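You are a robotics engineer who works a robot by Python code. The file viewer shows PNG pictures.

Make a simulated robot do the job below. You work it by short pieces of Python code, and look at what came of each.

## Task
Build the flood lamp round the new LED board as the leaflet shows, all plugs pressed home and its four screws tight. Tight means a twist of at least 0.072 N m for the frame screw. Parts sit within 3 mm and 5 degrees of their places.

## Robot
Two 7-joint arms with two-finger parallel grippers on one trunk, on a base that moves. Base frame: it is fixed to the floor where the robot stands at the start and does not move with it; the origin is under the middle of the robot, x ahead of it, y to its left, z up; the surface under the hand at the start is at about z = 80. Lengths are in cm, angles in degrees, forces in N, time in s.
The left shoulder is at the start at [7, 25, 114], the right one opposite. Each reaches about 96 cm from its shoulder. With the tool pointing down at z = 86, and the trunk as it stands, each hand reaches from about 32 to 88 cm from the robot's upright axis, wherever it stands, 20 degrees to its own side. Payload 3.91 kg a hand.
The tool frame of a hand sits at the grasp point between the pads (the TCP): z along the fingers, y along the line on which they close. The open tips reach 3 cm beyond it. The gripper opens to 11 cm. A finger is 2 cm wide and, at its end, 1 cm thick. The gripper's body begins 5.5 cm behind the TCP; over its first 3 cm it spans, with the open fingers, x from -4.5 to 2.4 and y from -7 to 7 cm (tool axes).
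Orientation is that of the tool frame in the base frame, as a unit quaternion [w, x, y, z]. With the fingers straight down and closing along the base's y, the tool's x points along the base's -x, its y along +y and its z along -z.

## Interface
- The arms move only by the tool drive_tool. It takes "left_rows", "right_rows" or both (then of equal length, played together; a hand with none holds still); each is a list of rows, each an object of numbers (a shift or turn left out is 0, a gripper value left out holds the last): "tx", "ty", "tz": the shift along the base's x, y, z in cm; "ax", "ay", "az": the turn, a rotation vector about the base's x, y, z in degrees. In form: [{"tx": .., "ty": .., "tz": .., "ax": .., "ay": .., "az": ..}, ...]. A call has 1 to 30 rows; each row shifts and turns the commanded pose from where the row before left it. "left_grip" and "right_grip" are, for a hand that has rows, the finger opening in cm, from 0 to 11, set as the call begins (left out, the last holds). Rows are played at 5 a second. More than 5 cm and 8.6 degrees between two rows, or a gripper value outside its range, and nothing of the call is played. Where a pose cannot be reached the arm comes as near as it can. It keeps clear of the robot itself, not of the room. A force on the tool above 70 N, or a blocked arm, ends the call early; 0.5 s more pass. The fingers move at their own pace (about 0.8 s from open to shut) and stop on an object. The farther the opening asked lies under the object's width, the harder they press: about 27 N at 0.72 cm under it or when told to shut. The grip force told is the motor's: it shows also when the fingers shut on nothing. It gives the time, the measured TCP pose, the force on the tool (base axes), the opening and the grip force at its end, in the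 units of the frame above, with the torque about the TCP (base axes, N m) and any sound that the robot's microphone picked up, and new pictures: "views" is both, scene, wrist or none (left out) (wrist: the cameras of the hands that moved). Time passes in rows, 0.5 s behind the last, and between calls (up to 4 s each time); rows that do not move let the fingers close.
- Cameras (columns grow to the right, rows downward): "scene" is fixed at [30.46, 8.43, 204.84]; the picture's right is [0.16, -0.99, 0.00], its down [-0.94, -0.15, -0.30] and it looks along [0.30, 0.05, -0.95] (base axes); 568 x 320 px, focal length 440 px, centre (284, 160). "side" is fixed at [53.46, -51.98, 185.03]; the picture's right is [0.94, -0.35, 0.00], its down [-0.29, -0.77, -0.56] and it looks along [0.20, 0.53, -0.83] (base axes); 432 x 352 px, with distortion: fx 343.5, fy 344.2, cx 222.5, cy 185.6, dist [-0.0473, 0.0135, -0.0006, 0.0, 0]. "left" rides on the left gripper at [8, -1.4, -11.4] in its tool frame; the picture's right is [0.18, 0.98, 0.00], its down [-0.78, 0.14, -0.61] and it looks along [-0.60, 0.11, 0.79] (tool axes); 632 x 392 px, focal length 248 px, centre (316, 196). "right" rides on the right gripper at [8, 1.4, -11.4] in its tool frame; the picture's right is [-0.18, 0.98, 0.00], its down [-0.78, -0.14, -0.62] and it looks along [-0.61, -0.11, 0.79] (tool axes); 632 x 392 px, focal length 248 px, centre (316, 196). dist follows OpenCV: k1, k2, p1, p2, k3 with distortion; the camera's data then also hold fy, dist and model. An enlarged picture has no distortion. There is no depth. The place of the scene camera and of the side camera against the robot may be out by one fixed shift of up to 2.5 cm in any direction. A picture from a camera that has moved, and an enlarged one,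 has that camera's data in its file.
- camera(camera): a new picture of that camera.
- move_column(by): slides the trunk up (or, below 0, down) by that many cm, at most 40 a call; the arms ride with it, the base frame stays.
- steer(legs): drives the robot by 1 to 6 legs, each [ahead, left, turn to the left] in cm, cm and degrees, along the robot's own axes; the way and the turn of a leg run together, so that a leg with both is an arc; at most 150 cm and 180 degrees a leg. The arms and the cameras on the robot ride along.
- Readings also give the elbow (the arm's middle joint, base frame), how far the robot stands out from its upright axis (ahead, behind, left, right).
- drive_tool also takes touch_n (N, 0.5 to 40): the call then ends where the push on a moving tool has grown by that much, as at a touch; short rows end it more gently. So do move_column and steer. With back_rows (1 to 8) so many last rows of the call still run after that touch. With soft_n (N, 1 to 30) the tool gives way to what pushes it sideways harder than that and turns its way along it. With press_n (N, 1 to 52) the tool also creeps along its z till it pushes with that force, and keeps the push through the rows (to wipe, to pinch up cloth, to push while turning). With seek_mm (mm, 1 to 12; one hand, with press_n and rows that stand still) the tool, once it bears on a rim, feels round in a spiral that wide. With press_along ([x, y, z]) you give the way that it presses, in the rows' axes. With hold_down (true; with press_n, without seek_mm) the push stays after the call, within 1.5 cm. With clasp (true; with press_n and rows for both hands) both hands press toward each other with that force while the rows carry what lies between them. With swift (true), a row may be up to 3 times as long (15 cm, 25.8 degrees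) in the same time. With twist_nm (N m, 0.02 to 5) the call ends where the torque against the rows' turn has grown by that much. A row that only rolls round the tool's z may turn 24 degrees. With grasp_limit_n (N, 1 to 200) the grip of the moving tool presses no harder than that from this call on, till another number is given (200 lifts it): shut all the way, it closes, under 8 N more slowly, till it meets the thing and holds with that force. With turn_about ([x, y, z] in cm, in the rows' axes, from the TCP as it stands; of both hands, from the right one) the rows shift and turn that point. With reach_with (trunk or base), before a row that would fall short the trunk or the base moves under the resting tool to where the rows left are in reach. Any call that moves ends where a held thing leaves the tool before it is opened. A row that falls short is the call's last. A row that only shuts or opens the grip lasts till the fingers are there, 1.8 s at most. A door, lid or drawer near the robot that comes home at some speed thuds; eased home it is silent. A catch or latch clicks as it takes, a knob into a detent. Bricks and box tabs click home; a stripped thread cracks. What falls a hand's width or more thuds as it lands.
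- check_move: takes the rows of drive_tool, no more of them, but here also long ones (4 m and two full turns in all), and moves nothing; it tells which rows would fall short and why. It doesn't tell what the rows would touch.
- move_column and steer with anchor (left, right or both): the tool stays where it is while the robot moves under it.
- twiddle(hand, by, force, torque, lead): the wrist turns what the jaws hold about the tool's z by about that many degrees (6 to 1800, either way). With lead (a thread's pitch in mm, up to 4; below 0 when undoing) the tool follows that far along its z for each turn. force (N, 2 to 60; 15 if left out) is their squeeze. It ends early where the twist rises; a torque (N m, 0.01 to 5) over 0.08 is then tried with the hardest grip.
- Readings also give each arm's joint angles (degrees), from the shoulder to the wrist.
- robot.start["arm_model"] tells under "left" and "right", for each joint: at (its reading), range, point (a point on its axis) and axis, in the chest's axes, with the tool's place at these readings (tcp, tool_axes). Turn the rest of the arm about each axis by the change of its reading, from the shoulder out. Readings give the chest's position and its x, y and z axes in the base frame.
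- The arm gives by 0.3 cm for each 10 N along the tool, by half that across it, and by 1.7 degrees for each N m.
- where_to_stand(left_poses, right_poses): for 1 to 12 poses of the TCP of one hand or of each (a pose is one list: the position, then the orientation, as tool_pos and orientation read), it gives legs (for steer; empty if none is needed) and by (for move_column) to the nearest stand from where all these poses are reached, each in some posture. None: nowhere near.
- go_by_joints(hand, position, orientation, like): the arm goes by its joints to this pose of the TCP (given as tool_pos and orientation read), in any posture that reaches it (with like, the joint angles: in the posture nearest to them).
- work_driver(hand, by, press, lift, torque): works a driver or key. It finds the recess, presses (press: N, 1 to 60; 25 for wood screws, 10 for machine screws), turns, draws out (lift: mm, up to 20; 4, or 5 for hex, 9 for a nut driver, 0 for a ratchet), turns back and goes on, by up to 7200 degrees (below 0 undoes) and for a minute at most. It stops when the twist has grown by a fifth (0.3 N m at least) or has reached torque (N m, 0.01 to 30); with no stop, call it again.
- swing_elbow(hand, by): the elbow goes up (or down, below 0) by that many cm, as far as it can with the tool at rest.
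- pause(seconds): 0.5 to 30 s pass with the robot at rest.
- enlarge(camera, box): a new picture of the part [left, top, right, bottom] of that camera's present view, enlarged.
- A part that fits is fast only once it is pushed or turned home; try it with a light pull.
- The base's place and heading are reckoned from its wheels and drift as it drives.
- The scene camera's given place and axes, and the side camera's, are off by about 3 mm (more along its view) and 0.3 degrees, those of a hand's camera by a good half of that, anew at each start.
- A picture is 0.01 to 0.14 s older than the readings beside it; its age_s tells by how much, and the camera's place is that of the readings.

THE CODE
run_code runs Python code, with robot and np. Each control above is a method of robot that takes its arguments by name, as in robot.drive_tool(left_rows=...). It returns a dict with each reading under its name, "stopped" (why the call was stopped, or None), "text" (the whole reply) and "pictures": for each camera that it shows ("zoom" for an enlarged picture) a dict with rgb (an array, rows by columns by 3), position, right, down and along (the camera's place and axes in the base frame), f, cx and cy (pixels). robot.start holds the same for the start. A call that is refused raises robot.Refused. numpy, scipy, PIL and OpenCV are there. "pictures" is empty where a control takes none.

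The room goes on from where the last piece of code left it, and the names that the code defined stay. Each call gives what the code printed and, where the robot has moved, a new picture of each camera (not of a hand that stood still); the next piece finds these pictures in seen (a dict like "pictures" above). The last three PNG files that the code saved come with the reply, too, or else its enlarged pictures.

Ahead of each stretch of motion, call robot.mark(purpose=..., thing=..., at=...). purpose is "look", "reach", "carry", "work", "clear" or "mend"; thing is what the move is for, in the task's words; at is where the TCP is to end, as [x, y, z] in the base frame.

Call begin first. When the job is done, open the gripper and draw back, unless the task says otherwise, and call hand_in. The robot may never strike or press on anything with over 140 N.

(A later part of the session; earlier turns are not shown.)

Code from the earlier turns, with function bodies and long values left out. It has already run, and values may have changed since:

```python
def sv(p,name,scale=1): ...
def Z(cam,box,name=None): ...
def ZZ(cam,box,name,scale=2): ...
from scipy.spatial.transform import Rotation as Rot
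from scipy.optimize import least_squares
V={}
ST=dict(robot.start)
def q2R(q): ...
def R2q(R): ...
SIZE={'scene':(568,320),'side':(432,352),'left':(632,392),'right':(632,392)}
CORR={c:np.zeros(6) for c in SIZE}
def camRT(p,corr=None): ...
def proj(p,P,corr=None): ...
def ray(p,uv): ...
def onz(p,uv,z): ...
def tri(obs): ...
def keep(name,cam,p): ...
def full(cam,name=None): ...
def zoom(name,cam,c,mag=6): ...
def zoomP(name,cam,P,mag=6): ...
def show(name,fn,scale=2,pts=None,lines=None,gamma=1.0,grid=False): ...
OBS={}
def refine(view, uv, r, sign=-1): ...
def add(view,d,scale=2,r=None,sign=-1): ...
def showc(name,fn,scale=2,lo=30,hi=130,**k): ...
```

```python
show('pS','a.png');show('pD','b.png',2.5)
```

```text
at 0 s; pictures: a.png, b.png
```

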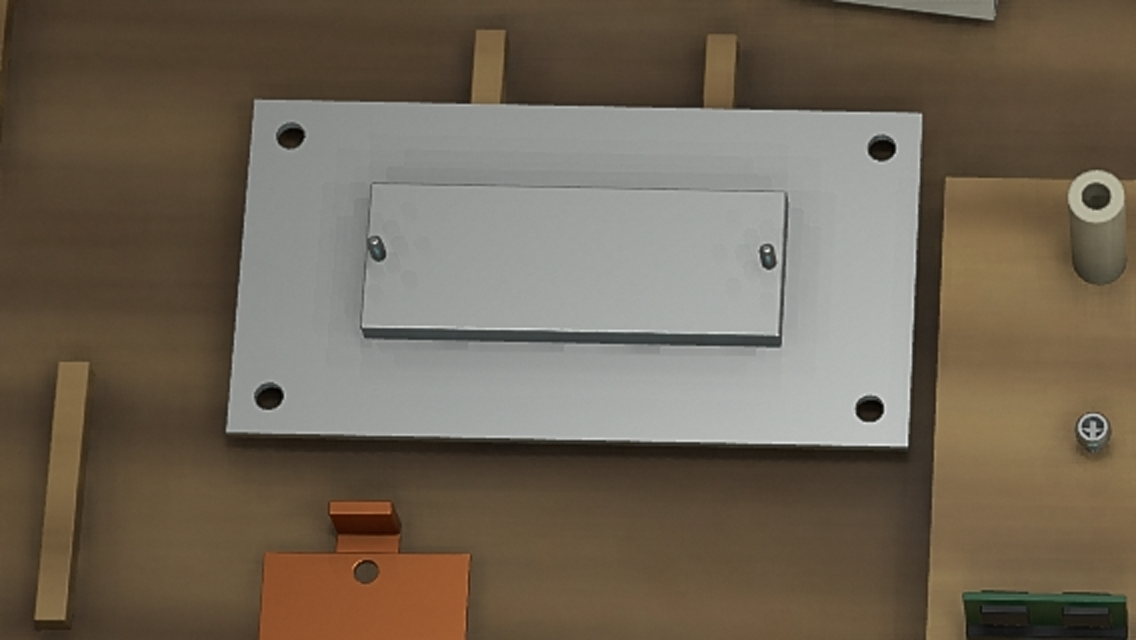

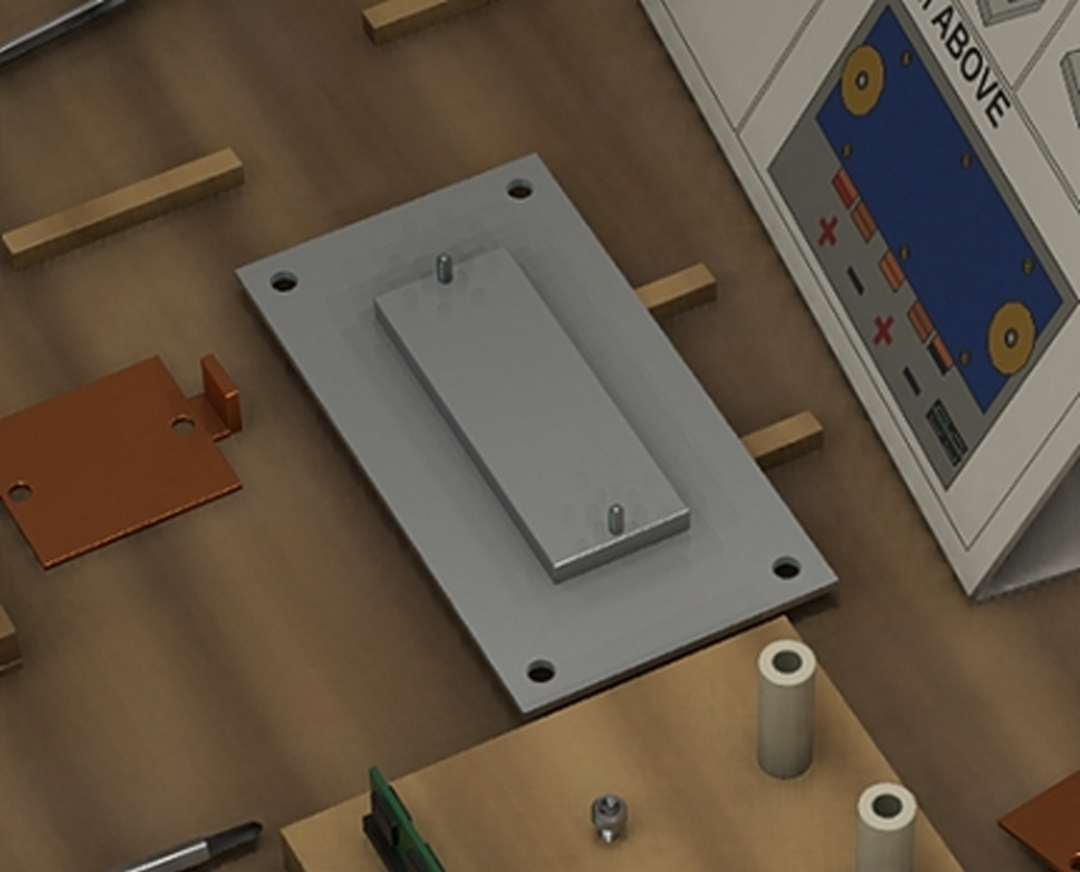

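```python
add('fS',dict(frhFL=(190,132),frhML=(157,307),frhNL=(123,486),frhFR=(972,148),frhMR=(948,323),frhNR=(924,502),frFL=(175,50),frFR=(1015,68),frNL=(76,572),frNR=(948,590),friFL=(271,108),friFR=(900,121),friNL=(197,514),friNR=(845,528)))
add('fD',dict(frhFL=(556,176),frhML=(404,226),frhNL=(249,277),frhFR=(836,590),frhMR=(675,648),frhNR=(511,707),frFL=(619,138),frFR=(925,583),frNL=(164,286),frNR=(443,752),friFL=(606,207),friFR=(831,540),friNL=(249,323),friNR=(458,671)),2.5)
add('wS',dict(wFL=(408,17),wNL=(300,574),wNR=(772,598),wFR=(859,43),wbNR=(636,437),wbNL=(464,428),wbFL=(515,139),wbFR=(686,149),wcNR=(645,451)))
add('wD',dict(wFL=(747,190),wNL=(199,369),wbNR=(459,491),wbNL=(391,396),wbFL=(680,293),wbFR=(747,393),wcNR=(462,511)),2.5)
add('rS',dict(rfFL=(299,173),rfFR=(576,144),rfNL=(305,513),rfNR=(587,483),rfhN=(457,524),rtNL=(343,562),rtNR=(576,537),rtFR=(562,128),rtFL=(335,150)))
add('rD',dict(rfFL=(561,275),rfFR=(688,411),rfNL=(288,406),rfNR=(412,551),rfhN=(343,506),rtNL=(274,459),rtNR=(378,577),rtFR=(710,412),rtFL=(605,299)),2.5)
add('pS',dict(hpFL=(291,135),hpFR=(882,148),hpNL=(269,396),hpNR=(870,408)),r=14)
add('pS',dict(hcFL=(255,100),hcFR=(922,113),hcNL=(226,431),hcNR=(908,445),hbFL=(372,183),hbFR=(786,192),hbNL=(361,325),hbNR=(780,335),hbpL=(375,241),hbpR=(767,249),hb0NR=(780,346),kFL=(945,178)))
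add('pD',dict(hpFL=(520,188),hpFR=(786,568),hpNL=(284,281),hpNR=(541,671)),2.5,r=12)
add('pD',dict(hcFL=(536,152),hcFR=(838,578),hcNL=(235,270),hcNR=(525,712),hbFL=(502,246),hbFR=(689,511),hbNL=(375,298),hbNR=(556,567),hbpL=(444,258),hbpR=(616,509),hb0NR=(557,582),kFL=(784,616)),2.5)
PT={}
def stopkey(p): return (p['cam'],tuple(np.round(p['position'],2)),tuple(np.round(p['along'],3)))
def BA(names=None,verbose=True,sig_px=0.7,pose_sig=(0.03,0.0008)):
    names=[k for k,o in OBS.items() if len({stopkey(V[v]) for v in o})>=2] if names is None else names
    cams=list(SIZE)
    stops=sorted({stopkey(V[v]) for k in names for v in OBS[k] if V[v]['cam'] in('left','right')})
    si={s:i for i,s in enumerate(stops)}
    P0=np.array([tri(list(OBS[k].items()))[0] for k in names])
    views=sorted({v for k in names for v in OBS[k]})
    vo={v:(np.array([i for i,k in enumerate(names) if v in OBS[k]]),np.array([OBS[k][v] for k in names if v in OBS[k]])) for v in views}
    base={}
    for v in views:
        base[v]=camRT(V[v],np.zeros(6))
    nc=24+3; ns=6*len(stops)
    def res(x):
        C=x[:24].reshape(4,6); sh=x[24:27]; S=x[nc:nc+ns].reshape(-1,6); P=x[nc+ns:].reshape(-1,3); out=[]
        for v in views:
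            p=V[v]; R,t=base[v]; c=C[cams.index(p['cam'])]
            t=t+R@c[:3]; R=R@Rot.from_rotvec(c[3:]).as_matrix()
            if p['cam'] in('left','right'):
                a=S[si[stopkey(p)]]; t=t+a[:3]; R=Rot.from_rotvec(a[3:]).as_matrix()@R
            idx,uv=vo[v]; X=(P[idx]-t)@R
            e=np.stack([p['f']*X[:,0]/X[:,2]+p['cx'],p['f']*X[:,1]/X[:,2]+p['cy']],-1)-uv
            out.append(e.ravel()/sig_px)
        for i,c in enumerate(cams):
            if c in('left','right'): out.append(C[i,:3]/0.12); out.append(C[i,3:]/0.002)
            else:
                R=camRT(V[c+'0'],np.zeros(6))[0]
                out.append((C[i,:3]-R.T@sh)/np.array([.25,.25,.5])); out.append(C[i,3:]/0.004)
        out.append(sh/1.2); out.append(S[:,:3].ravel()/pose_sig[0]); out.append(S[:,3:].ravel()/pose_sig[1])
        return np.concatenate(out)
    x0=np.concatenate([np.concatenate([CORR[c] for c in cams]),np.zeros(3+ns),P0.ravel()])
    s=least_squares(res,x0,loss='soft_l1',f_scale=2.0,x_scale='jac')
    x=s.x
    for i,c in enumerate(cams): CORR[c]=x[6*i:6*i+6].copy()
    S=x[nc:nc+ns].reshape(-1,6)
    for v,p in V.items():
        if p['cam'] in('left','right') and stopkey(p) in si: p['adj']=S[si[stopkey(p)]].copy()
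    for k,P in zip(names,x[nc+ns:].reshape(-1,3)): PT[k]=P
    if verbose:
        cov=np.linalg.pinv(s.jac.T@s.jac); sd=np.sqrt(np.diag(cov))
        for i,c in enumerate(cams): print(c,CORR[c][:3],np.degrees(CORR[c][3:]),'sd',sd[6*i:6*i+3],np.degrees(sd[6*i+3:6*i+6]))
        print('shift',x[24:27],'rms',np.sqrt(np.mean(s.fun**2)))
        for k in names:
            for v,uv in OBS[k].items():
                e=proj(V[v],PT[k])-uv
                if np.linalg.norm(e)>2.5: print('bad',k,v,e)
    return s
s=BA()
for k,P in PT.items(): print(k,P)
```

```text
scene [ 0.828 -0.089  0.176] [ 0.08  -0.227 -0.063] sd [0.256 0.263 0.307] [0.117 0.114 0.085]
side [ 0.869  0.646 -0.061] [ 0.033 -0.01   0.036] sd [0.276 0.24  0.34 ] [0.107 0.114 0.093]
left [-0.026 -0.     0.02 ] [-0.011  0.031 -0.137] sd [0.114 0.103 0.1  ] [0.095 0.095 0.094]
right [ 0.027 -0.009 -0.031] [ 0.033 -0.122  0.132] sd [0.112 0.103 0.102] [0.1   0.105 0.095]
shift [ 0.443 -0.807 -0.263] rms 0.40197809999315864
ch1 [59.951 44.648 82.013]
ch2 [60.088 43.661 81.98 ]
cap1 [60.465 40.888 81.954]
cap2 [60.555 40.293 81.954]
fu1 [60.775 38.659 81.965]
fu2 [60.896 37.757 81.977]
re1 [61.15  36.032 81.924]
re2 [61.242 35.228 81.987]
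so1 [50.947 36.636 85.876]
so2 [51.056 35.841 85.881]
sFL [60.018 51.513 87.904]
sFR [62.982 29.894 87.88 ]
sNR [52.677 28.478 87.883]
tFL [58.871 48.014 85.584]
tFR [60.943 32.943 85.571]
tNR [53.809 31.96  85.553]
pL [54.868 50.807 88.924]
pR [57.83  29.175 88.884]
sNL [49.712 50.103 87.899]
tNL [51.742 47.041 85.574]
gFL [67.601 13.269 80.156]
gFR [70.305 -6.302 80.016]
gNL [53.524 11.321 80.003]
gNR [56.167 -8.26  80.156]
giFL [66.958 12.407 80.043]
giFR [69.38  -5.632 80.096]
giNL [54.381 10.653 80.096]
giNR [56.778 -7.375 80.291]
sp1 [83.423 19.496 85.241]
sp2 [84.118 14.544 85.201]
sp3 [84.8    9.588 85.194]
sp4 [85.484  4.632 85.18 ]
hpNR [78.681 24.632 80.817]
hpFR [85.838 25.611 80.781]
sc1 [78.449 18.822 82.419]
sc2 [79.133 13.858 82.417]
sc3 [79.824  8.923 82.4  ]
sc4 [80.517  3.966 82.358]
capT [74.058 14.189 83.552]
kNL [70.783 21.778 81.35 ]
kNR [74.006 -0.996 81.182]
kFR [88.195  0.984 81.291]
chTL [73.124 21.11  83.584]
chTR [73.644 17.169 83.73 ]
fuFL [74.775 11.167 82.898]
fuFR [75.043  9.32  82.893]
fuNL [74.129 11.094 82.852]
fuNR [74.39   9.225 82.884]
reFL [75.971  7.163 82.779]
reFR [76.18   5.606 82.83 ]
reNL [74.131  6.928 82.713]
reNR [74.322  5.354 82.824]
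plFL [77.392  3.114 82.389]
plFR [77.621  1.384 82.429]
plNL [75.16   2.777 82.446]
plNR [75.38   1.057 82.515]
ledHL [51.532 78.187 81.11 ]
ledFL [54.78  79.098 81.172]
ledFR [56.257 68.42  80.113]
ledNL [46.96  78.015 81.149]
frNL [59.977 82.615 80.684]
r1F [58.8   77.271 80.642]
r2F [60.555 64.341 80.638]
ledHR [52.887 68.425 80.105]
frhNL [62.551 82.124 80.653]
frhML [67.704 82.808 80.683]
frhNR [65.531 60.445 80.659]
ledNR [48.457 67.388 80.033]
frhFL [72.869 83.511 80.695]
frhFR [75.854 61.869 80.662]
frhMR [70.697 61.174 80.638]
frFL [75.246 84.757 80.602]
frFR [78.457 61.374 80.52 ]
frNR [63.164 59.067 80.863]
friFL [73.969 81.56  80.601]
friFR [76.344 64.087 80.611]
friNL [62.061 79.813 80.772]
friNR [64.432 62.307 80.797]
wFL [97.902 88.154 81.148]
wNL [78.284 85.458 81.178]
wbNR [84.341 76.4   81.403]
wbNL [83.774 81.814 81.345]
wbFL [93.902 83.154 81.578]
wbFR [94.406 77.704 81.48 ]
wcNR [84.339 76.487 80.52 ]
rfFL [75.711 58.948 80.986]
rfFR [77.512 52.104 81.18 ]
rfNL [66.831 56.46  81.02 ]
rfNR [68.679 49.697 81.033]
rfhN [67.404 52.974 80.119]
rtNL [66.025 55.599 79.988]
rtNR [67.574 49.969 80.065]
rtFR [78.331 52.978 80.046]
rtFL [76.851 58.623 79.959]
hpFL [83.765 40.688 80.788]
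hpNL [76.633 39.711 80.786]
hcFL [84.61  41.797 80.89 ]
hcFR [86.926 24.745 80.928]
hcNL [75.515 40.569 80.873]
hcNR [77.856 23.491 80.886]
hbFL [82.41  38.119 81.722]
hbFR [83.891 27.682 81.621]
hbNL [78.591 37.616 81.619]
hbNR [79.998 27.111 81.639]
hbpL [80.546 37.523 82.526]
hbpR [81.896 27.726 82.497]
hb0NR [80.008 27.174 80.918]
kFL [85.056 23.794 81.292]
at 0 s; pictures: none, as the robot has not moved
```

```python
def fitH():
    global H0,HA,HR
    H0=np.mean([PT[k] for k in('sFL','sFR','sNL','sNR')],0); H0[2]=0
    d=PT['sFL']-PT['sFR']+PT['sNL']-PT['sNR']; HA=np.degrees(np.arctan2(-d[0],d[1])); HR=Rot.from_euler('z',HA,degrees=True).as_matrix()
fitH()
def toH(P): return (np.asarray(P,float)-H0)@HR
def fromH(P): return np.asarray(P,float)@HR.T+H0
print(H0,HA)
print('; '.join(f"{k} {toH(P)[0]:.2f},{toH(P)[1]:.2f},{P[2]:.2f}" for k,P in PT.items()))
print('table corner',toH(onz(V['lD'],OBS['tabNL']['lD'],80)), 'robot',toH([0,0,0]))
zoom('t1','side',(72,88),5); show('t1','a.png',2.5,gamma=.7)
zoom('t2','side',(60,270),2.5); show('t2','b.png',2.5,gamma=.7)
zoom('t3','left',(440,200),3); show('t3','c.png',2,gamma=.7)
```

```text
[56.347 39.997  0.   ] 7.806160885559702
ch1 4.20,4.12,82.01; ch2 4.20,3.12,81.98; cap1 4.20,0.32,81.95; cap2 4.21,-0.28,81.95; fu1 4.20,-1.93,81.96; fu2 4.20,-2.84,81.98; re1 4.22,-4.58,81.92; re2 4.20,-5.39,81.99; so1 -5.81,-2.60,85.88; so2 -5.81,-3.40,85.88; sFL 5.20,10.91,87.90; sFR 5.20,-10.91,87.88; sNR -5.20,-10.91,87.88; tFL 3.59,7.60,85.58; tFR 3.59,-7.61,85.57; tNR -3.61,-7.62,85.55; pL 0.00,10.91,88.92; pR -0.00,-10.92,88.88; sNL -5.20,10.91,87.90; tNL -3.61,7.60,85.57; gFL 7.52,-28.01,80.16; gFR 7.54,-47.77,80.02; gNL -6.69,-28.03,80.00; gNR -6.73,-47.79,80.16; giFL 6.76,-28.78,80.04; giFR 6.71,-46.98,80.10; giNL -5.93,-28.81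,80.10; giNR -6.01,-46.99,80.29; sp1 24.04,-23.99,85.24; sp2 24.06,-28.99,85.20; sp3 24.06,-33.99,85.19; sp4 24.06,-39.00,85.18; hpNR 20.04,-18.26,80.82; hpFR 27.26,-18.26,80.78; sc1 19.02,-23.98,82.42; sc2 19.02,-28.99,82.42; sc3 19.04,-33.97,82.40; sc4 19.05,-38.98,82.36; capT 14.04,-27.97,83.55; kNL 11.83,-20.01,81.35; kNR 11.93,-43.01,81.18; kFR 26.25,-42.98,81.29; chTL 14.06,-20.99,83.58; chTR 14.04,-24.97,83.73; fuFL 14.34,-31.07,82.90; fuFR 14.36,-32.93,82.89; fuNL 13.69,-31.05,82.85; fuNR 13.70,-32.94,82.88; reFL 14.98,-35.20,82.78; reFR 14.98,-36.77,82.83; reNL 13.13,-35.18,82.71; reNR 13.10,-36.76,82.82; plFL 15.84,-39.40,82.39; plFR 15.83,-41.15,82.43; plNL 13.58,-39.43,82.45; plNR 13.57,-41.16,82.51; ledHL 0.42,38.49,81.11; ledFL 3.76,38.95,81.17; ledFR 3.77,28.17,80.11; ledNL -4.14,38.94,81.15; frNL 9.38,41.73,80.68; r1F 7.49,36.60,80.64; r2F 7.48,23.55,80.64; ledHR 0.43,28.63,80.11; frhNL 11.87,40.89,80.65; frhML 17.07,40.87,80.68; frhNR 11.88,19.01,80.66; ledNR -4.10,28.21,80.03; frhFL 22.28,40.87,80.70; frhFR 22.30,19.02,80.66; frhMR 17.09,19.03,80.64; frFL 24.80,41.78,80.60; frFR 24.81,18.18,80.52; frNR 9.34,17.97,80.86; friFL 23.10,38.78,80.60; friFR 23.08,21.15,80.61; friNL 11.07,38.67,80.77; friNR 11.04,21.00,80.80; wFL 47.71,42.07,81.15; wNL 27.91,42.06,81.18; wbNR 32.68,32.26,81.40; wbNL 32.85,37.70,81.34; wbFL 43.07,37.66,81.58; wbFR 42.83,32.19,81.48; wcNR 32.69,32.35,80.52; rfFL 21.76,16.15,80.99; rfFR 22.61,9.12,81.18; rfNL 12.62,14.89,81.02; rfNR 13.54,7.93,81.03; rfhN 12.72,11.35,80.12; rtNL 11.71,14.14,79.99; rtNR 12.48,8.36,80.07; rtFR 23.54,9.87,80.05; rtFL 22.84,15.67,79.96; hpFL 27.26,-3.04,80.79; hpNL 20.06,-3.04,80.79; hcFL 28.25,-2.06,80.89; hcFR 28.22,-19.26,80.93; hcNL 19.07,-2.04,80.87; hcNR 19.07,-19.27,80.89; hbFL 25.57,-5.40,81.72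; hbFR 25.62,-15.94,81.62; hbNL 21.71,-5.38,81.62; hbNR 21.68,-15.98,81.64; hbpL 23.64,-5.74,82.53; hbpR 23.65,-15.63,82.50; hb0NR 21.70,-15.92,80.92; kFL 26.24,-19.95,81.29
table corner [-10.997  44.667  80.   ] robot [-61.257 -31.973   0.   ]
at 0 s; pictures: a.png, b.png, c.png
```

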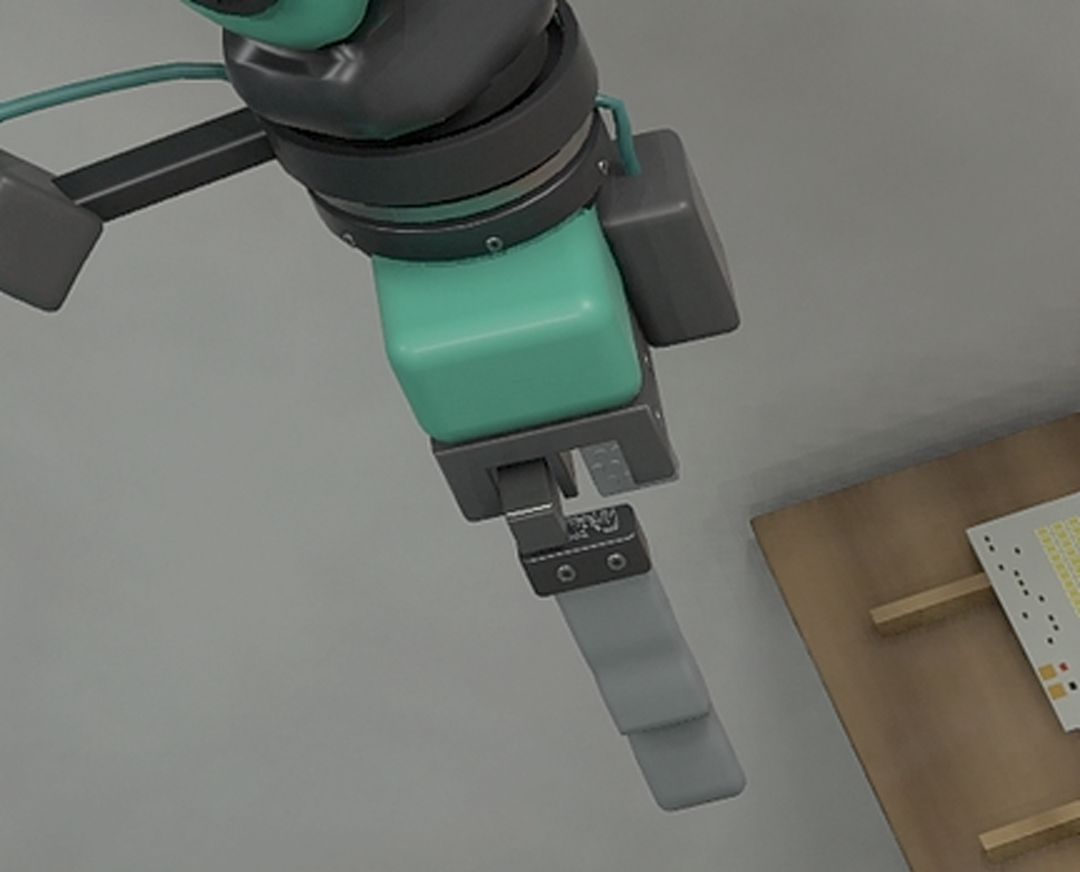

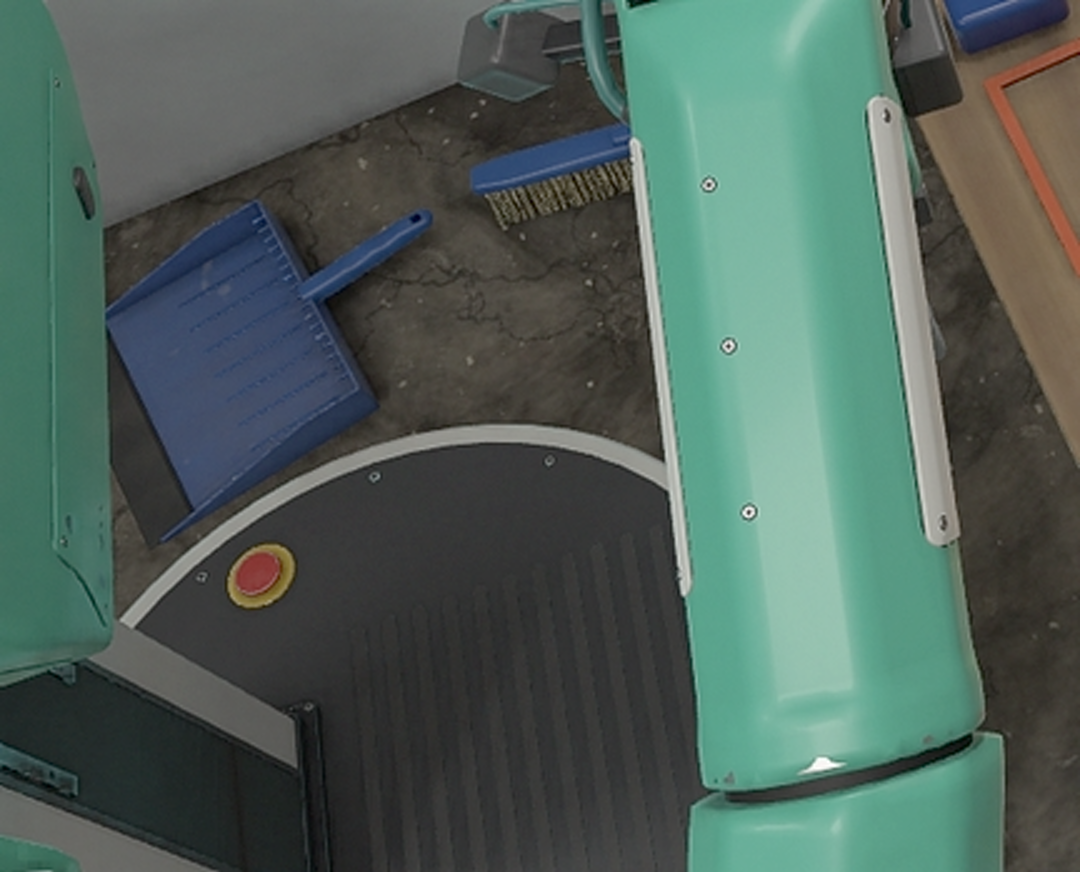

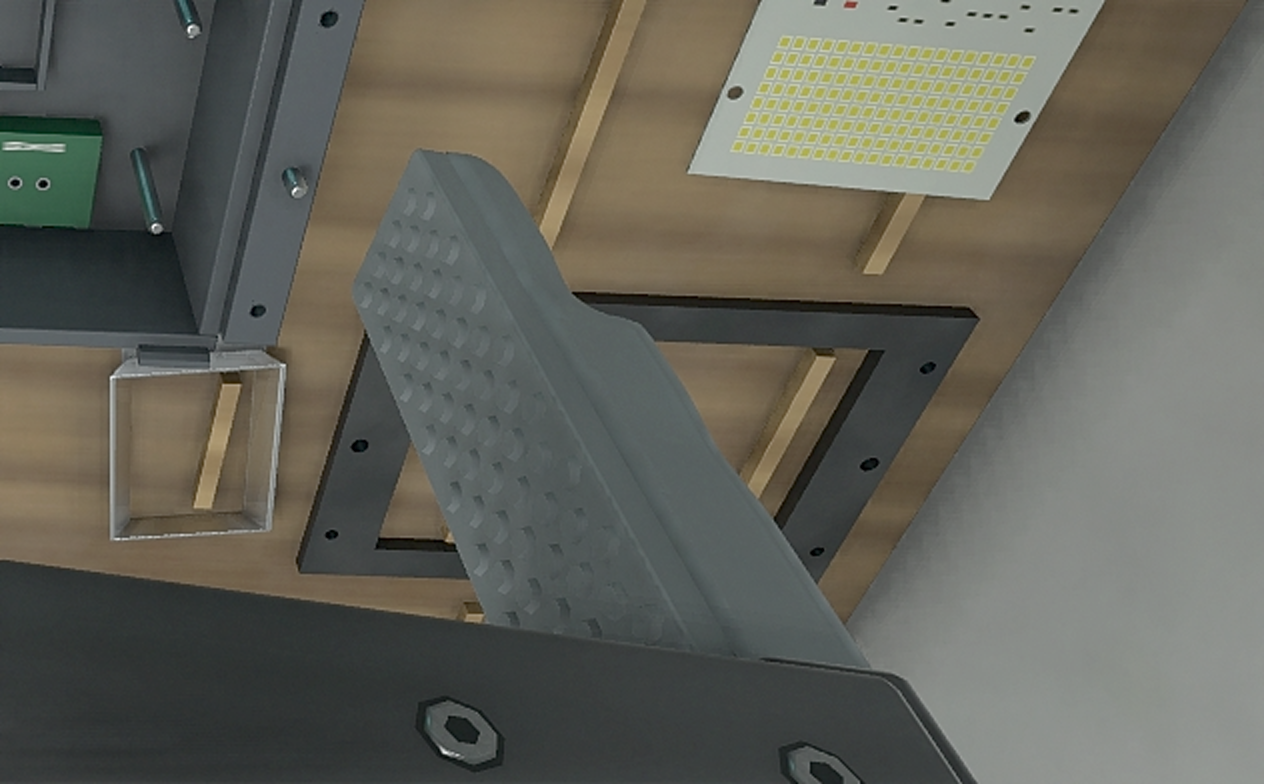

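```python
def onplane(p,uv,P0,n):
    t,d=ray(p,uv); return t+d*((P0-t)@n)/(d@n)
def toolpt(view,uv,axis,val,scale=2):
    p=V[view]; n=p['tR'][:,axis]; P=onplane(p,np.array(uv)/scale,p['tp']+n*val,n); return (P-p['tp'])@p['tR']
print('pad face'); 
for uv in [(417,151),(353,290),(484,622),(695,650)]: print(toolpt('t3',uv,1,5.5))
print('side')
for uv in [(417,151),(447,153),(487,160),(510,185),(574,293),(600,312),(640,322),(715,445),(775,522),(868,668)]: print(toolpt('t3',uv,0,1.0))
add('hS',dict(pcbFL=(385,108),pcbFR=(883,117),pcbNL=(370,257),pcbNR=(873,267),flFL=(264,86),trFL=(456,324),trFR=(769,332),trNL=(439,505),trNR=(755,512),trFLi=(562,326),trFRi=(663,330),trNLi=(548,498),trNRi=(648,500),
  soFL=(633,517),soFR=(735,518),wiFL=(187,7),wiFR=(985,24),lgNRo=(1056,583),lgNRi=(974,581),lgFRo=(1090,27),lgFRi=(1011,25),lgFLo=(76,2),lgFLi=(147,5)))
add('hL',dict(pcbNL=(853,414),pcbNR=(335,391),trFL=(768,345),trFR=(441,331),trNL=(789,162),trFLi=(656,341),trFRi=(551,335),trNLi=(672,166),trNRi=(561,163),soFL=(536,181),soFR=(416,177),
  wiFL=(1001,707),wiFR=(177,681),lgNRo=(5,117),lgNRi=(99,120),lgFRo=(63,685),lgFRi=(142,687),lgFLo=(1116,725),lgFLi=(1040,722),lgNLo=(1257,171),lgNLi=(1161,168),wiNL=(1127,141),wiNR=(141,99),
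  tbNRo=(113,82),tbNRi=(245,86),tbFRo=(161,729),tbFRi=(265,733),tbFLi=(908,757),tbFLo=(1014,760),tbNLi=(1028,120),tbNLo=(1160,124)))
add('hD',dict(pcbFL=(527,252),pcbNL=(424,289),flFL=(517,205),trFL=(403,355),trNL=(278,400),trFR=(486,503),trNR=(356,556),soFL=(278,446),soFR=(304,495),lgNLo=(73,145),lgFLo=(450,11),lgNLi=(90,178),lgFLi=(468,41),lgFRo=(732,491),lgFRi=(712,448),wiFL=(482,67),wiNL=(99,208),flNL=(163,334)))
for k in OBS:
    if k not in PT and len(OBS[k])>1:
        P,e=tri(list(OBS[k].items())); print(k,toH(P),e.max().round(2))
for k in ['pcbFR']: print(k,toH(onz(V['hS'],OBS[k]['hS'],81.97)))
zoom('hS2','scene',(185,180),5); show('hS2','a.png',gamma=.6)
zoom('hL2','left',(282,125),6); show('hL2','b.png',gamma=.6)
```

```text
pad face
[1.228 5.5   2.583]
[-0.61   5.5    2.603]
[-0.748  5.5   -2.311]
[ 1.22   5.5   -4.341]
side
[1.    5.733 3.052]
[1.    6.104 3.124]
[1.    6.57  3.115]
[1.    6.664 2.609]
[1.    6.611 0.565]
[1.    6.77  0.289]
[1.    7.153 0.221]
[ 1.     7.072 -1.593]
[ 1.     7.156 -2.529]
[ 1.     7.109 -4.068]
pcbFL [ 5.991  6.046 81.761] 0.0
pcbNL [ 2.226  5.973 81.908] 0.03
pcbNR [ 2.246 -6.152 81.789] 0.01
flFL [ 6.789  9.406 80.592] 0.04
trFL [ 0.64   3.807 81.637] 0.04
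trFR [ 0.611 -3.731 81.793] 0.06
trNL [-3.801  3.769 81.748] 0.01
trNR [-3.844 -3.792 81.828] 0.01
trFLi [ 0.618  1.22  81.785] 0.01
trFRi [ 0.588 -1.202 81.75 ] 0.0
trNLi [-3.544  1.232 81.603] 0.02
trNRi [-3.577 -1.199 81.782] 0.01
soFL [-4.866 -1.793 85.794] 0.02
soFR [-4.859 -4.172 85.882] 0.02
wiFL [ 6.708  9.377 87.231] 0.05
wiFR [ 6.714 -9.354 87.343] 0.01
lgNRo [ -6.498 -11.862  87.612] 0.03
lgNRi [ -6.559 -10.054  87.786] 0.0
lgFRo [  6.628 -11.86   87.697] 0.04
lgFRi [  6.665 -10.049  87.721] 0.1
lgFLo [ 6.628 11.839 87.781] 0.03
lgFLi [ 6.593 10.126 87.846] 0.01
lgNLo [-6.573 11.817 87.814] 0.01
lgNLi [-6.589  9.951 87.96 ] 0.01
wiNL [-6.697  9.481 87.029] 0.03
pcbFR [ 5.971 -6.145 81.97 ]
at 0 s; pictures: a.png, b.png
```

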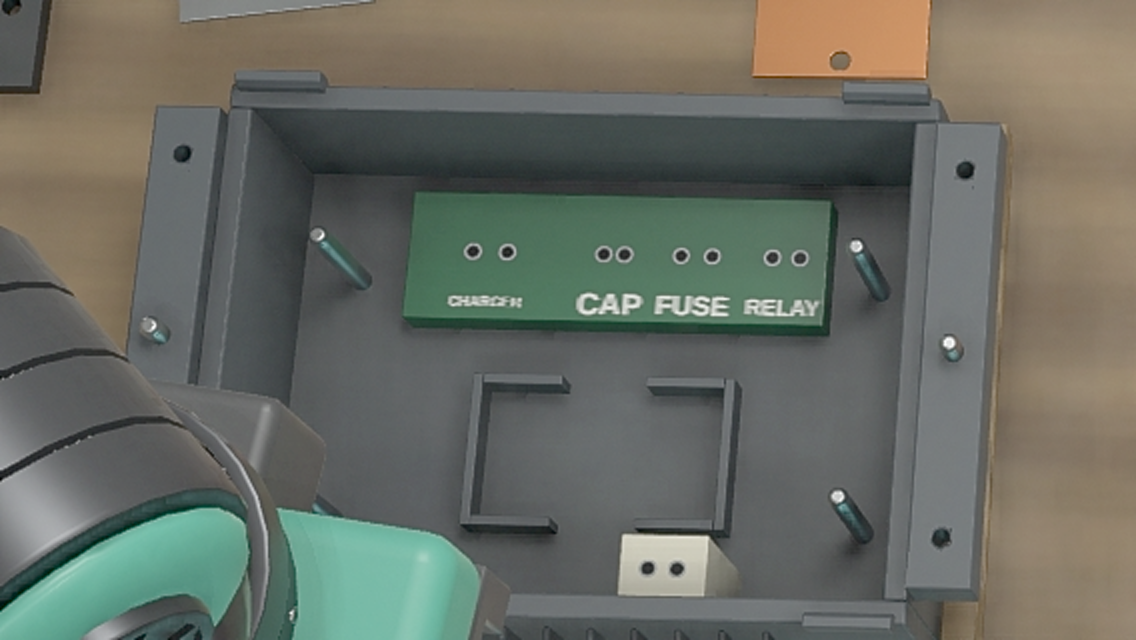

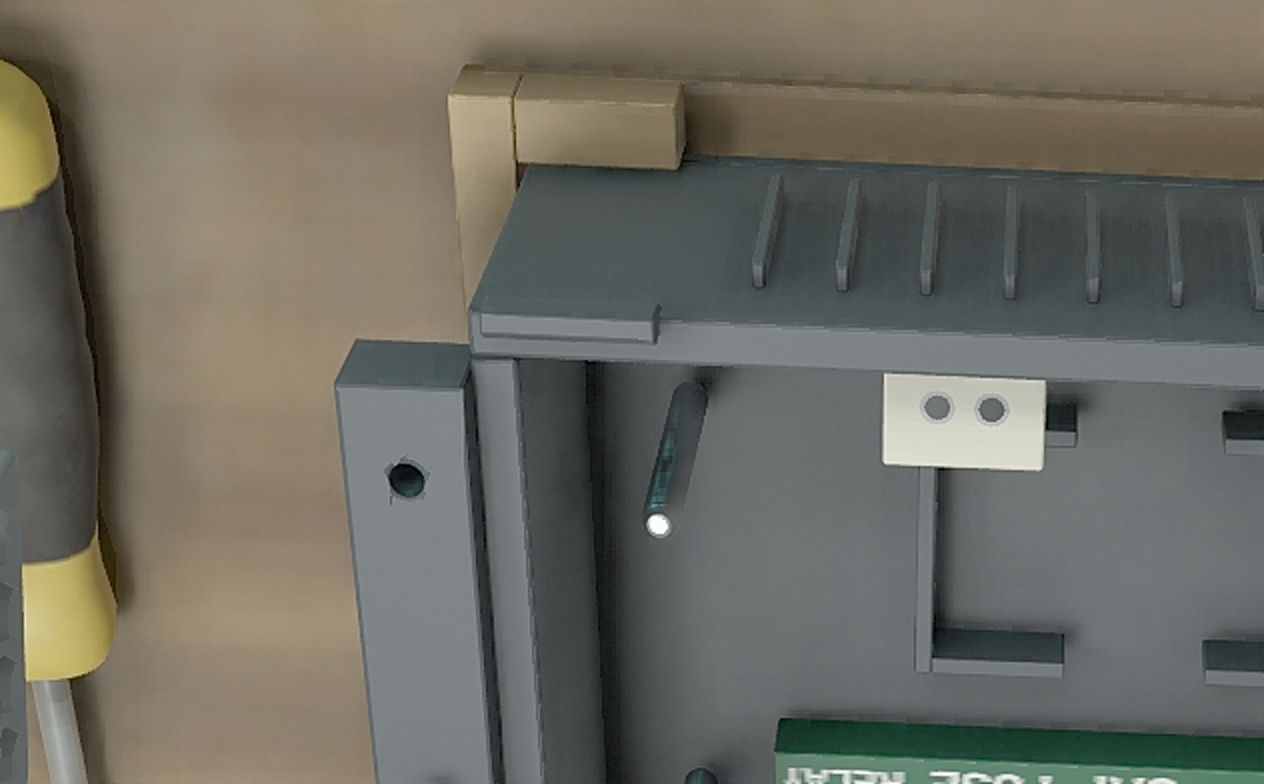

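```python
for uv,z in [((150,547),0),((165,540),1),((378,405),0),((258,203),5),((430,215),5),((505,225),0),((473,185),5),((630,130),5),((106,225),0),((455,82),0)]:
    print(uv,toH(onz(V['t2'],np.array(uv)/2.5,z)))
zoom('bS','scene',(265,190),4); zoom('bD','side',(168,190),6); zoom('bR','right',(505,92),3.2); zoom('bL','left',(215,140),4)
show('bS','a.png');show('bD','b.png',2.5);show('bR','c.png')
```

```text
(150, 547) [-84.159  11.49    0.   ]
(165, 540) [-82.495  10.948   1.   ]
(378, 405) [-63.122  15.191   0.   ]
(258, 203) [-67.226  38.17    5.   ]
(430, 215) [-53.006  29.069   5.   ]
(505, 225) [-47.864  27.86    0.   ]
(473, 185) [-48.567  30.302   5.   ]
(630, 130) [-33.465  28.984   5.   ]
(106, 225) [-82.286  46.399  -0.   ]
(455, 82) [-48.117  46.265   0.   ]
at 0 s; pictures: a.png, b.png, c.png
```

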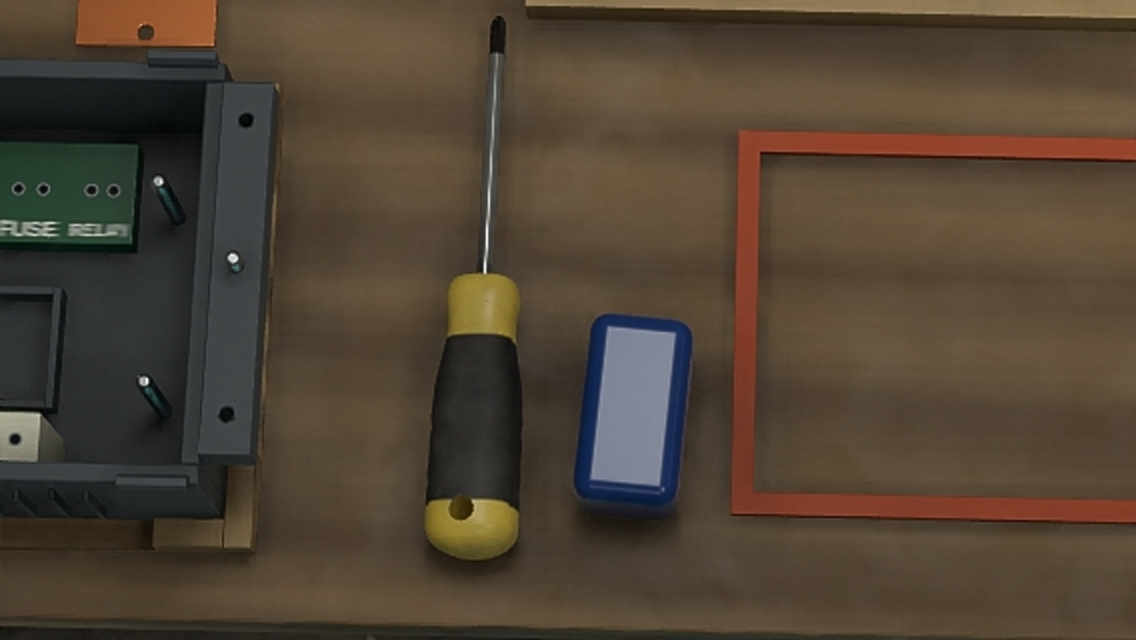

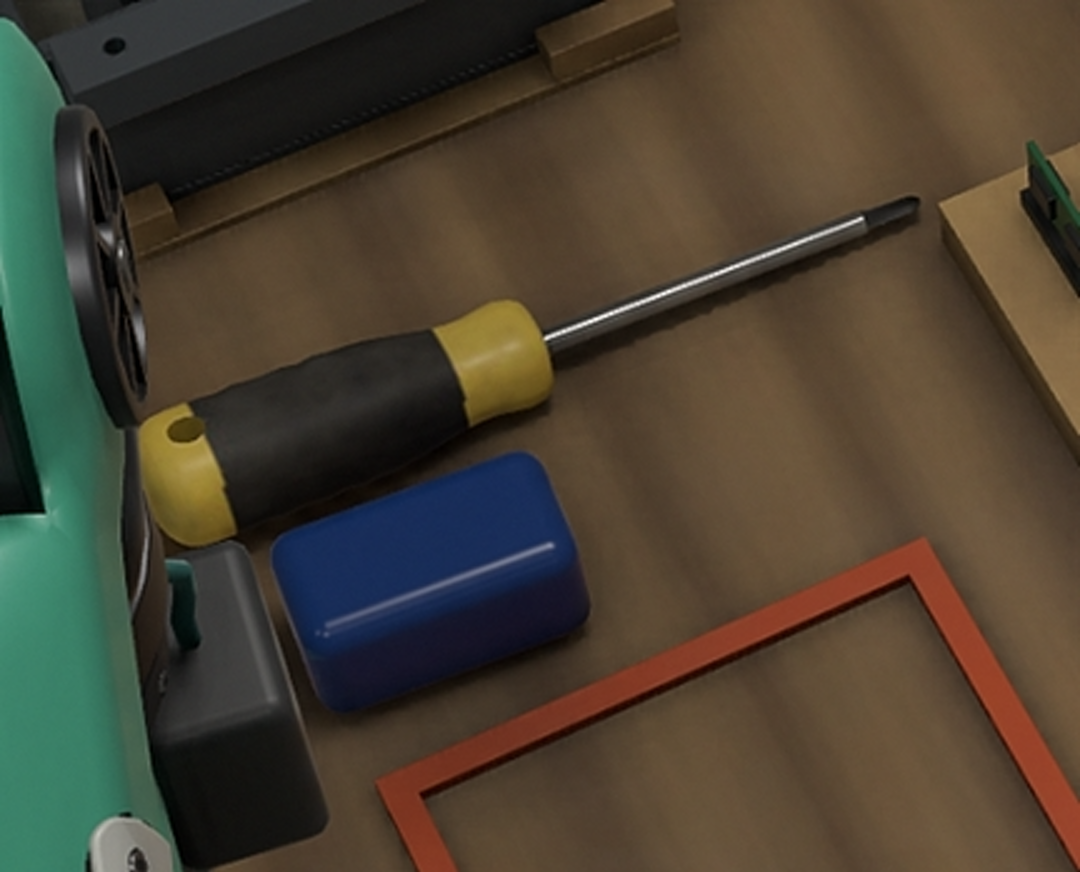

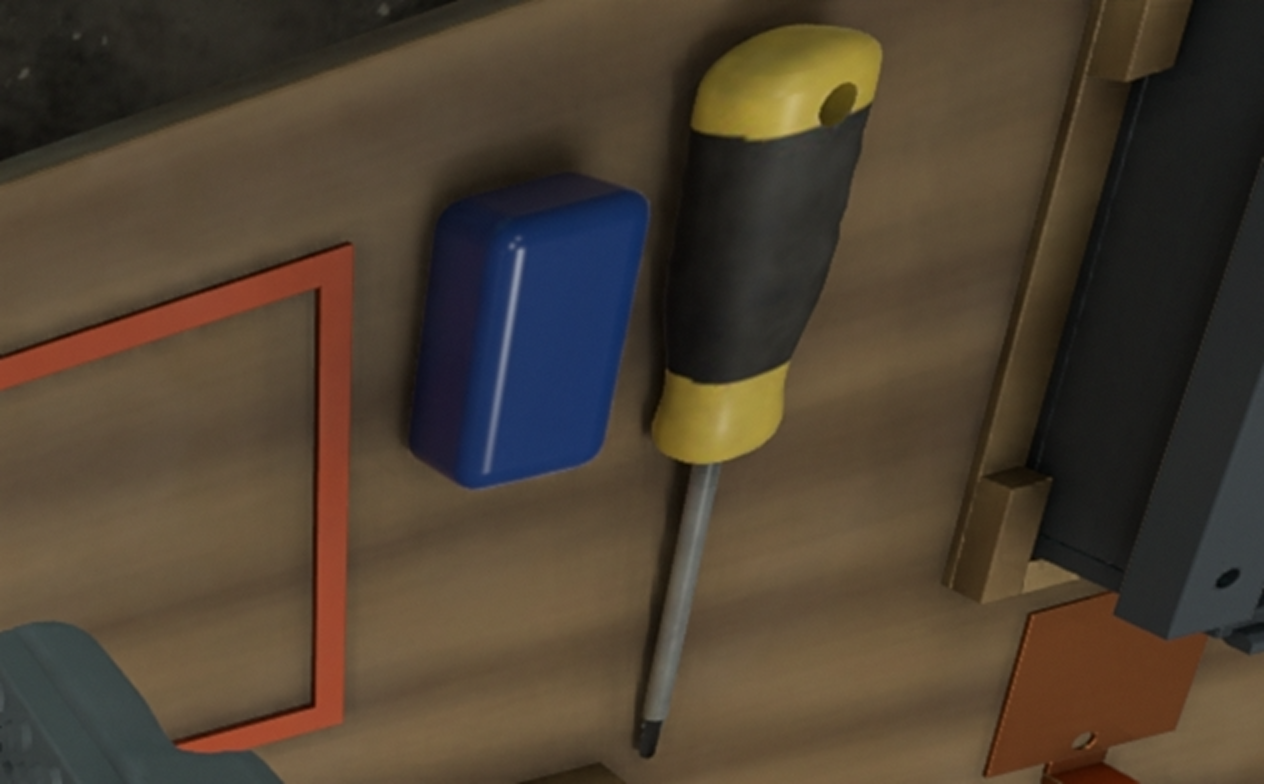

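```python
def Rdown(cd):
    a=np.radians(cd+HA); x=np.array([np.cos(a),np.sin(a),0]); z=np.array([0,0,-1.]); return np.array([x,np.cross(z,x),z]).T
def pose7(h,R): return [float(a) for a in list(fromH(h))+list(R2q(R))]
Rdrv=HR@np.array([[0,0,1],[0,-1,0],[1,0,0]],float).T   # tool x up, z along +u
print(np.linalg.det(Rdrv))
Rp=[pose7((14,-36,85),Rdown(180)),pose7((24,-24,87),Rdown(90)),pose7((3.6,7.6,86),Rdown(90)),pose7((-3.6,-7.6,86),Rdown(90)),pose7((-3,-24.5,84),Rdown(180)),pose7((23.6,-10.6,84),Rdown(90)),pose7((5.2,10.9,106),Rdown(180)),pose7((-5.2,-10.9,106),Rdown(180)),pose7((7,-38,83),Rdown(90)),pose7((-5,-19.5,82),Rdrv)]
Lp=[pose7((0,34,83),Rdown(-90)),pose7((0,0,88),Rdown(-90)),pose7((17.6,12,83),Rdown(180)),pose7((37.8,35,84),Rdown(180)),pose7((10.2,30,83),Rdown(-90)),pose7((-6.8,0,91),Rdown(-90))]
r=robot.where_to_stand(left_poses=Lp,right_poses=Rp); print(r['text'])
r=robot.where_to_stand(left_poses=Lp,right_poses=Rp[:-1]); print(r['text'])
r=robot.where_to_stand(left_poses=Lp[:3]+Lp[4:],right_poses=Rp); print(r['text'])
AM=robot.start['arm_model']
def fk(h,q):
    m=AM[h]; R=np.eye(3); t=np.zeros(3); pts=[]
    for i in range(7):
        a=np.array(m['axis'][i]); a=a/np.linalg.norm(a); p=np.array(m['point'][i])
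        pts.append(R@p+t)
        Ri=Rot.from_rotvec(a*np.radians(q[i]-m['at'][i])).as_matrix()
        t=t+R@(p-Ri@p); R=R@Ri
    return R@np.array(m['tcp'])+t, R@np.array(m['tool_axes']).T, np.array(pts)
def ik(h,P,R,q0,w=0.01):
    lim=np.array(AM[h]['range']); q0=np.clip(np.array(q0,float),lim[:,0]+.1,lim[:,1]-.1)
    def f(q):
        p,r,_=fk(h,q); return np.concatenate([p-P,Rot.from_matrix(r@R.T).as_rotvec()*30,w*(q-q0)])
    s=least_squares(f,q0,bounds=(lim[:,0],lim[:,1])); return s.x,np.linalg.norm(s.fun[:6])
def ikpath(h,q,poses,stand,zc=114):
    # stand=(u,v,heading rel. H); poses in H
    Rs=Rot.from_euler('z',stand[2],degrees=True).as_matrix(); c=np.array([stand[0],stand[1],zc])
    for nm,Ph,Rh in poses:
        P=(np.array(Ph)-c)@Rs; R=Rs.T@HR.T@Rh
        p0,r0,_=fk(h,q); rv=Rot.from_matrix(R@r0.T).as_rotvec()
        for a in np.linspace(0,1,9)[1:]:
            q,e=ik(h,p0+(P-p0)*a,Rot.from_rotvec(rv*a).as_matrix()@r0,q)
        pts=fk(h,q)[2]@Rs.T+c
        print(h,nm,np.round(q),'err %.2f'%e,'elbow',np.round(pts[3]))
    return q
for stand in [(-40,-10,0)]:
    ikpath('right',ST['right_joint angles'],[('relay',(14,-36,85),Rdown(180)),('put',(4.2,-5,86),Rdown(180)),('fuse',(14,-32,85),Rdown(90)),('put',(4.2,3,86),Rdown(90)),('bat',(-3,-24.5,84),Rdown(180)),('sp',(24,-24,87),Rdown(90)),('put',(-3.6,-7.6,86),Rdown(90)),('gask',(7,-38,83),Rdown(90)),('scr',(5.2,10.9,92),Rdown(180)),('drv',(-5,-19.5,82),Rdrv),('work',(5.2,10.9,106),Rdown(180))],stand)
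    ikpath('left',ST['left_joint angles'],[('led',(0,34,83),Rdown(-90)),('put',(0,0,88),Rdown(-90)),('refl',(17.6,12,83),Rdown(180)),('glass',(37.8,35,84),Rdown(180)),('put',(0,0,91),Rdown(-90)),('frame',(10.2,30,83),Rdown(-90))],stand)
```

```text
1.0000000000000002
legs: [[22.5, 30.0, 0.0]]
by: 10.0
legs: [[22.5, 30.0, 0.0]]
by: 10.0
legs: [[15.0, 22.5, 0.0], [0.0, 0.0, 15.0]]
by: 0.0
right relay [  70.   52.  -81.  108. -103.   88. -124.] err 0.00 elbow [ -9. -65. 106.]
right put [  71.   13.  -84.  107. -107.   97.  -87.] err 0.00 elbow [  4. -42. 101.]
right fuse [  63.   46.  -71.  108. -108.   95.  -32.] err 0.00 elbow [ -7. -62. 102.]
right put [  65.    0.  -79.   97. -114.  103.    1.] err 0.00 elbow [  3. -33.  98.]
right bat [  69.   44.  -89.  134. -110.   91.  -91.] err 0.00 elbow [ -5. -61. 103.]
right sp [  73.   29.  -77.   86. -105.   94.  -35.] err 0.00 elbow [  1. -53. 104.]
right put [  65.   15.  -83.  121. -111.  102.   12.] err 0.00 elbow [  2. -43.  98.]
right gask [  64.   60.  -79.  120. -107.   87.  -31.] err 0.00 elbow [-14. -69. 105.]
right scr [  80.  -10.  -84.   84. -101.   96.  -87.] err 0.01 elbow [  5. -26. 107.]
right drv [ -48.  -15.  -21.  129. -149.   -8.  -55.] err 0.01 elbow [-60. -24.  87.]
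right work [  82.  -15.  -65.   81. -102.  115.  -88.] err 0.01 elbow [  5. -23. 110.]
left led [-36. 116.   1. 123.  89. -47. 132.] err 0.01 elbow [-21.  51. 127.]
left put [-66. 147.  53. 127.  97. -56. 172.] err 4.20 elbow [ -1.  35. 127.]
left refl [-66. 147.  38. 103. 105. -48.  55.] err 1.89 elbow [ -1.  36. 127.]
left glass [-66. 147.  21.  66. 139. -49.   4.] err 7.77 elbow [ -2.  36. 126.]
left put [-66. 147.  57. 127.  99. -61. 172.] err 3.39 elbow [ -1.  35. 127.]
left frame [-66. 117.  40. 110.  91. -60. 132.] err 0.00 elbow [-15.  50. 121.]
at 0 s; pictures: scene, side
```

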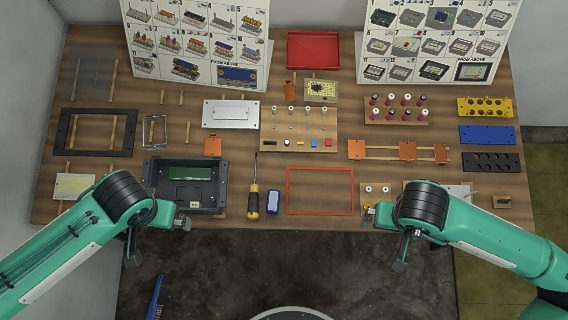

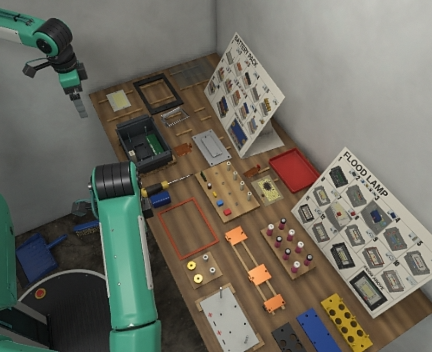

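```python
def ik_e(h,Ph,Rh,stand,zc,q0,ev=None,wq=0.02,we=0.3):
    Rs=Rot.from_euler('z',stand[2],degrees=True).as_matrix(); c=np.array([stand[0],stand[1],zc])
    P=(np.array(Ph)-c)@Rs; R=Rs.T@HR.T@Rh
    lim=np.array(AM[h]['range'])+np.array([6,-6]); q0=np.clip(np.array(q0,float),lim[:,0]+.1,lim[:,1]-.1)
    def f(q):
        p,r,pts=fk(h,q); e=(pts[3]@Rs.T+c)
        return np.concatenate([(p-P)*3,Rot.from_matrix(r@R.T).as_rotvec()*100,wq*(q-q0),[0 if ev is None else we*max(0,e[1]-ev)]])
    s=least_squares(f,q0,bounds=(lim[:,0],lim[:,1])); q=s.x
    return q,np.linalg.norm(s.fun[:6])/3,fk(h,q)[2][3]@Rs.T+c
# which signs mirror the right posture?
qr=np.array(ST['right_joint angles']); pr,Rr,ptr=fk('right',qr)
import itertools
for s in itertools.product([1,-1],repeat=4):
    q=qr*np.array([1,1,s[0],1,s[1],s[2],s[3]]); p,R,pt=fk('left',q)
    if np.linalg.norm(p-pr*[1,-1,1])<3: print(s,p,R[:,0])
stand=(-39,-13,0)
for zc in (114,124,134):
  for nm,Ph,Rh in [('led',(0,34,83.2),Rdown(-90)),('ledup',(0,34,96),Rdown(-90)),('put',(0,0,88),Rdown(-90)),('putup',(0,0,96),Rdown(-90)),('refl',(17.6,12,83),Rdown(187)),('glass',(37.8,35,84),Rdown(180)),('frame',(10.2,30,83),Rdown(-90)),('fput',(-6.8,0,91),Rdown(-90))]:
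    q,e,el=ik_e('left',Ph,Rh,stand,zc,[50,30,60,110,100,-95,30],33); print(zc,nm,np.round(q),round(e,2),np.round(el))
r=robot.check_move(right_rows=[dict(tx=10,tz=-10)]); print({k:v for k,v in r.items() if k!='pictures'})
```

```text
(1, 1, 1, 1) [47.788 12.348  0.995] [-1.     0.001 -0.006]
(1, 1, 1, -1) [47.778 12.359  0.995] [0.951 0.308 0.005]
114 led [  -9.   54.   12.  122.   60. -109.  110.] 0.12 [-34.  45.  91.]
114 ledup [  -4.   73.   16.  125.   83. -109.  121.] 0.07 [-31.  50. 103.]
114 put [  48.   39.  -59.  131.   67. -109.  166.] 2.78 [-8. 36. 93.]
114 putup [  61.   41.  -59.  130.   81. -109.  166.] 5.24 [ -4.  37. 100.]
114 refl [  42.   37.  -42.  102.   56. -109.   50.] 0.03 [-9. 35. 91.]
114 glass [ 64.  25. -20.  35.  29. -97.  -9.] 0.03 [  1.  28. 100.]
114 frame [  18.   52.  -13.  109.   57. -109.  114.] 0.1 [-23.  43.  91.]
114 fput [  45.   42.  -55.  138.   70. -109.  166.] 6.86 [-10.  38.  93.]
124 led [  -9.   35.   14.  115.   38. -109.   94.] 0.05 [-36.  35.  92.]
124 ledup [  -8.   59.   13.  123.   65. -109.  113.] 0.12 [-33.  46. 104.]
124 put [  33.   34.  -57.  126.   49. -109.  161.] 0.03 [-13.  33.  96.]
124 putup [  45.   38.  -59.  130.   63. -109.  166.] 2.04 [ -8.  35. 102.]
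124 refl [  26.   24.  -26.   96.   33. -109.   34.] 0.01 [-15.  27.  92.]
124 glass [ 65.  20. -18.  18.  25. -82. -14.] 0.09 [  3.  25. 110.]
124 frame [   9.   34.   -1.  103.   35. -109.   98.] 0.03 [-25.  34.  91.]
124 fput [  30.   38.  -58.  137.   50. -109.  166.] 2.33 [-15.  35.  97.]
134 led [  -7.   16.   21.  104.   18. -103.   74.] 0.01 [-35.  24.  96.]
134 ledup [  -9.   41.   12.  117.   45. -109.   99.] 0.09 [-35.  38. 104.]
134 put [  -8.  -17.   -8.  117.  -19. -109.   89.] 0.52 [-36.  -0.  96.]
134 putup [  28.   33.  -55.  125.   45. -109.  157.] 0.03 [-15.  32. 104.]
134 refl [ 21.  20. -25.  85.  27. -97.  29.] 0.01 [-17.  25.  99.]
134 glass [ 62.  18. -17.   8.  24. -69. -16.] 2.69 [  2.  24. 118.]
134 frame [   6.   17.    9.   92.   16. -102.   82.] 0.01 [-26.  24.  96.]
134 fput [ -19.  -17.  -12.  129.  -21. -109.   89.] 1.61 [-43.  -0.  97.]
{'stopped': None, 'text': 'every row is in reach', 'every row is in reach': ''}
at 0 s; pictures: scene, side
```

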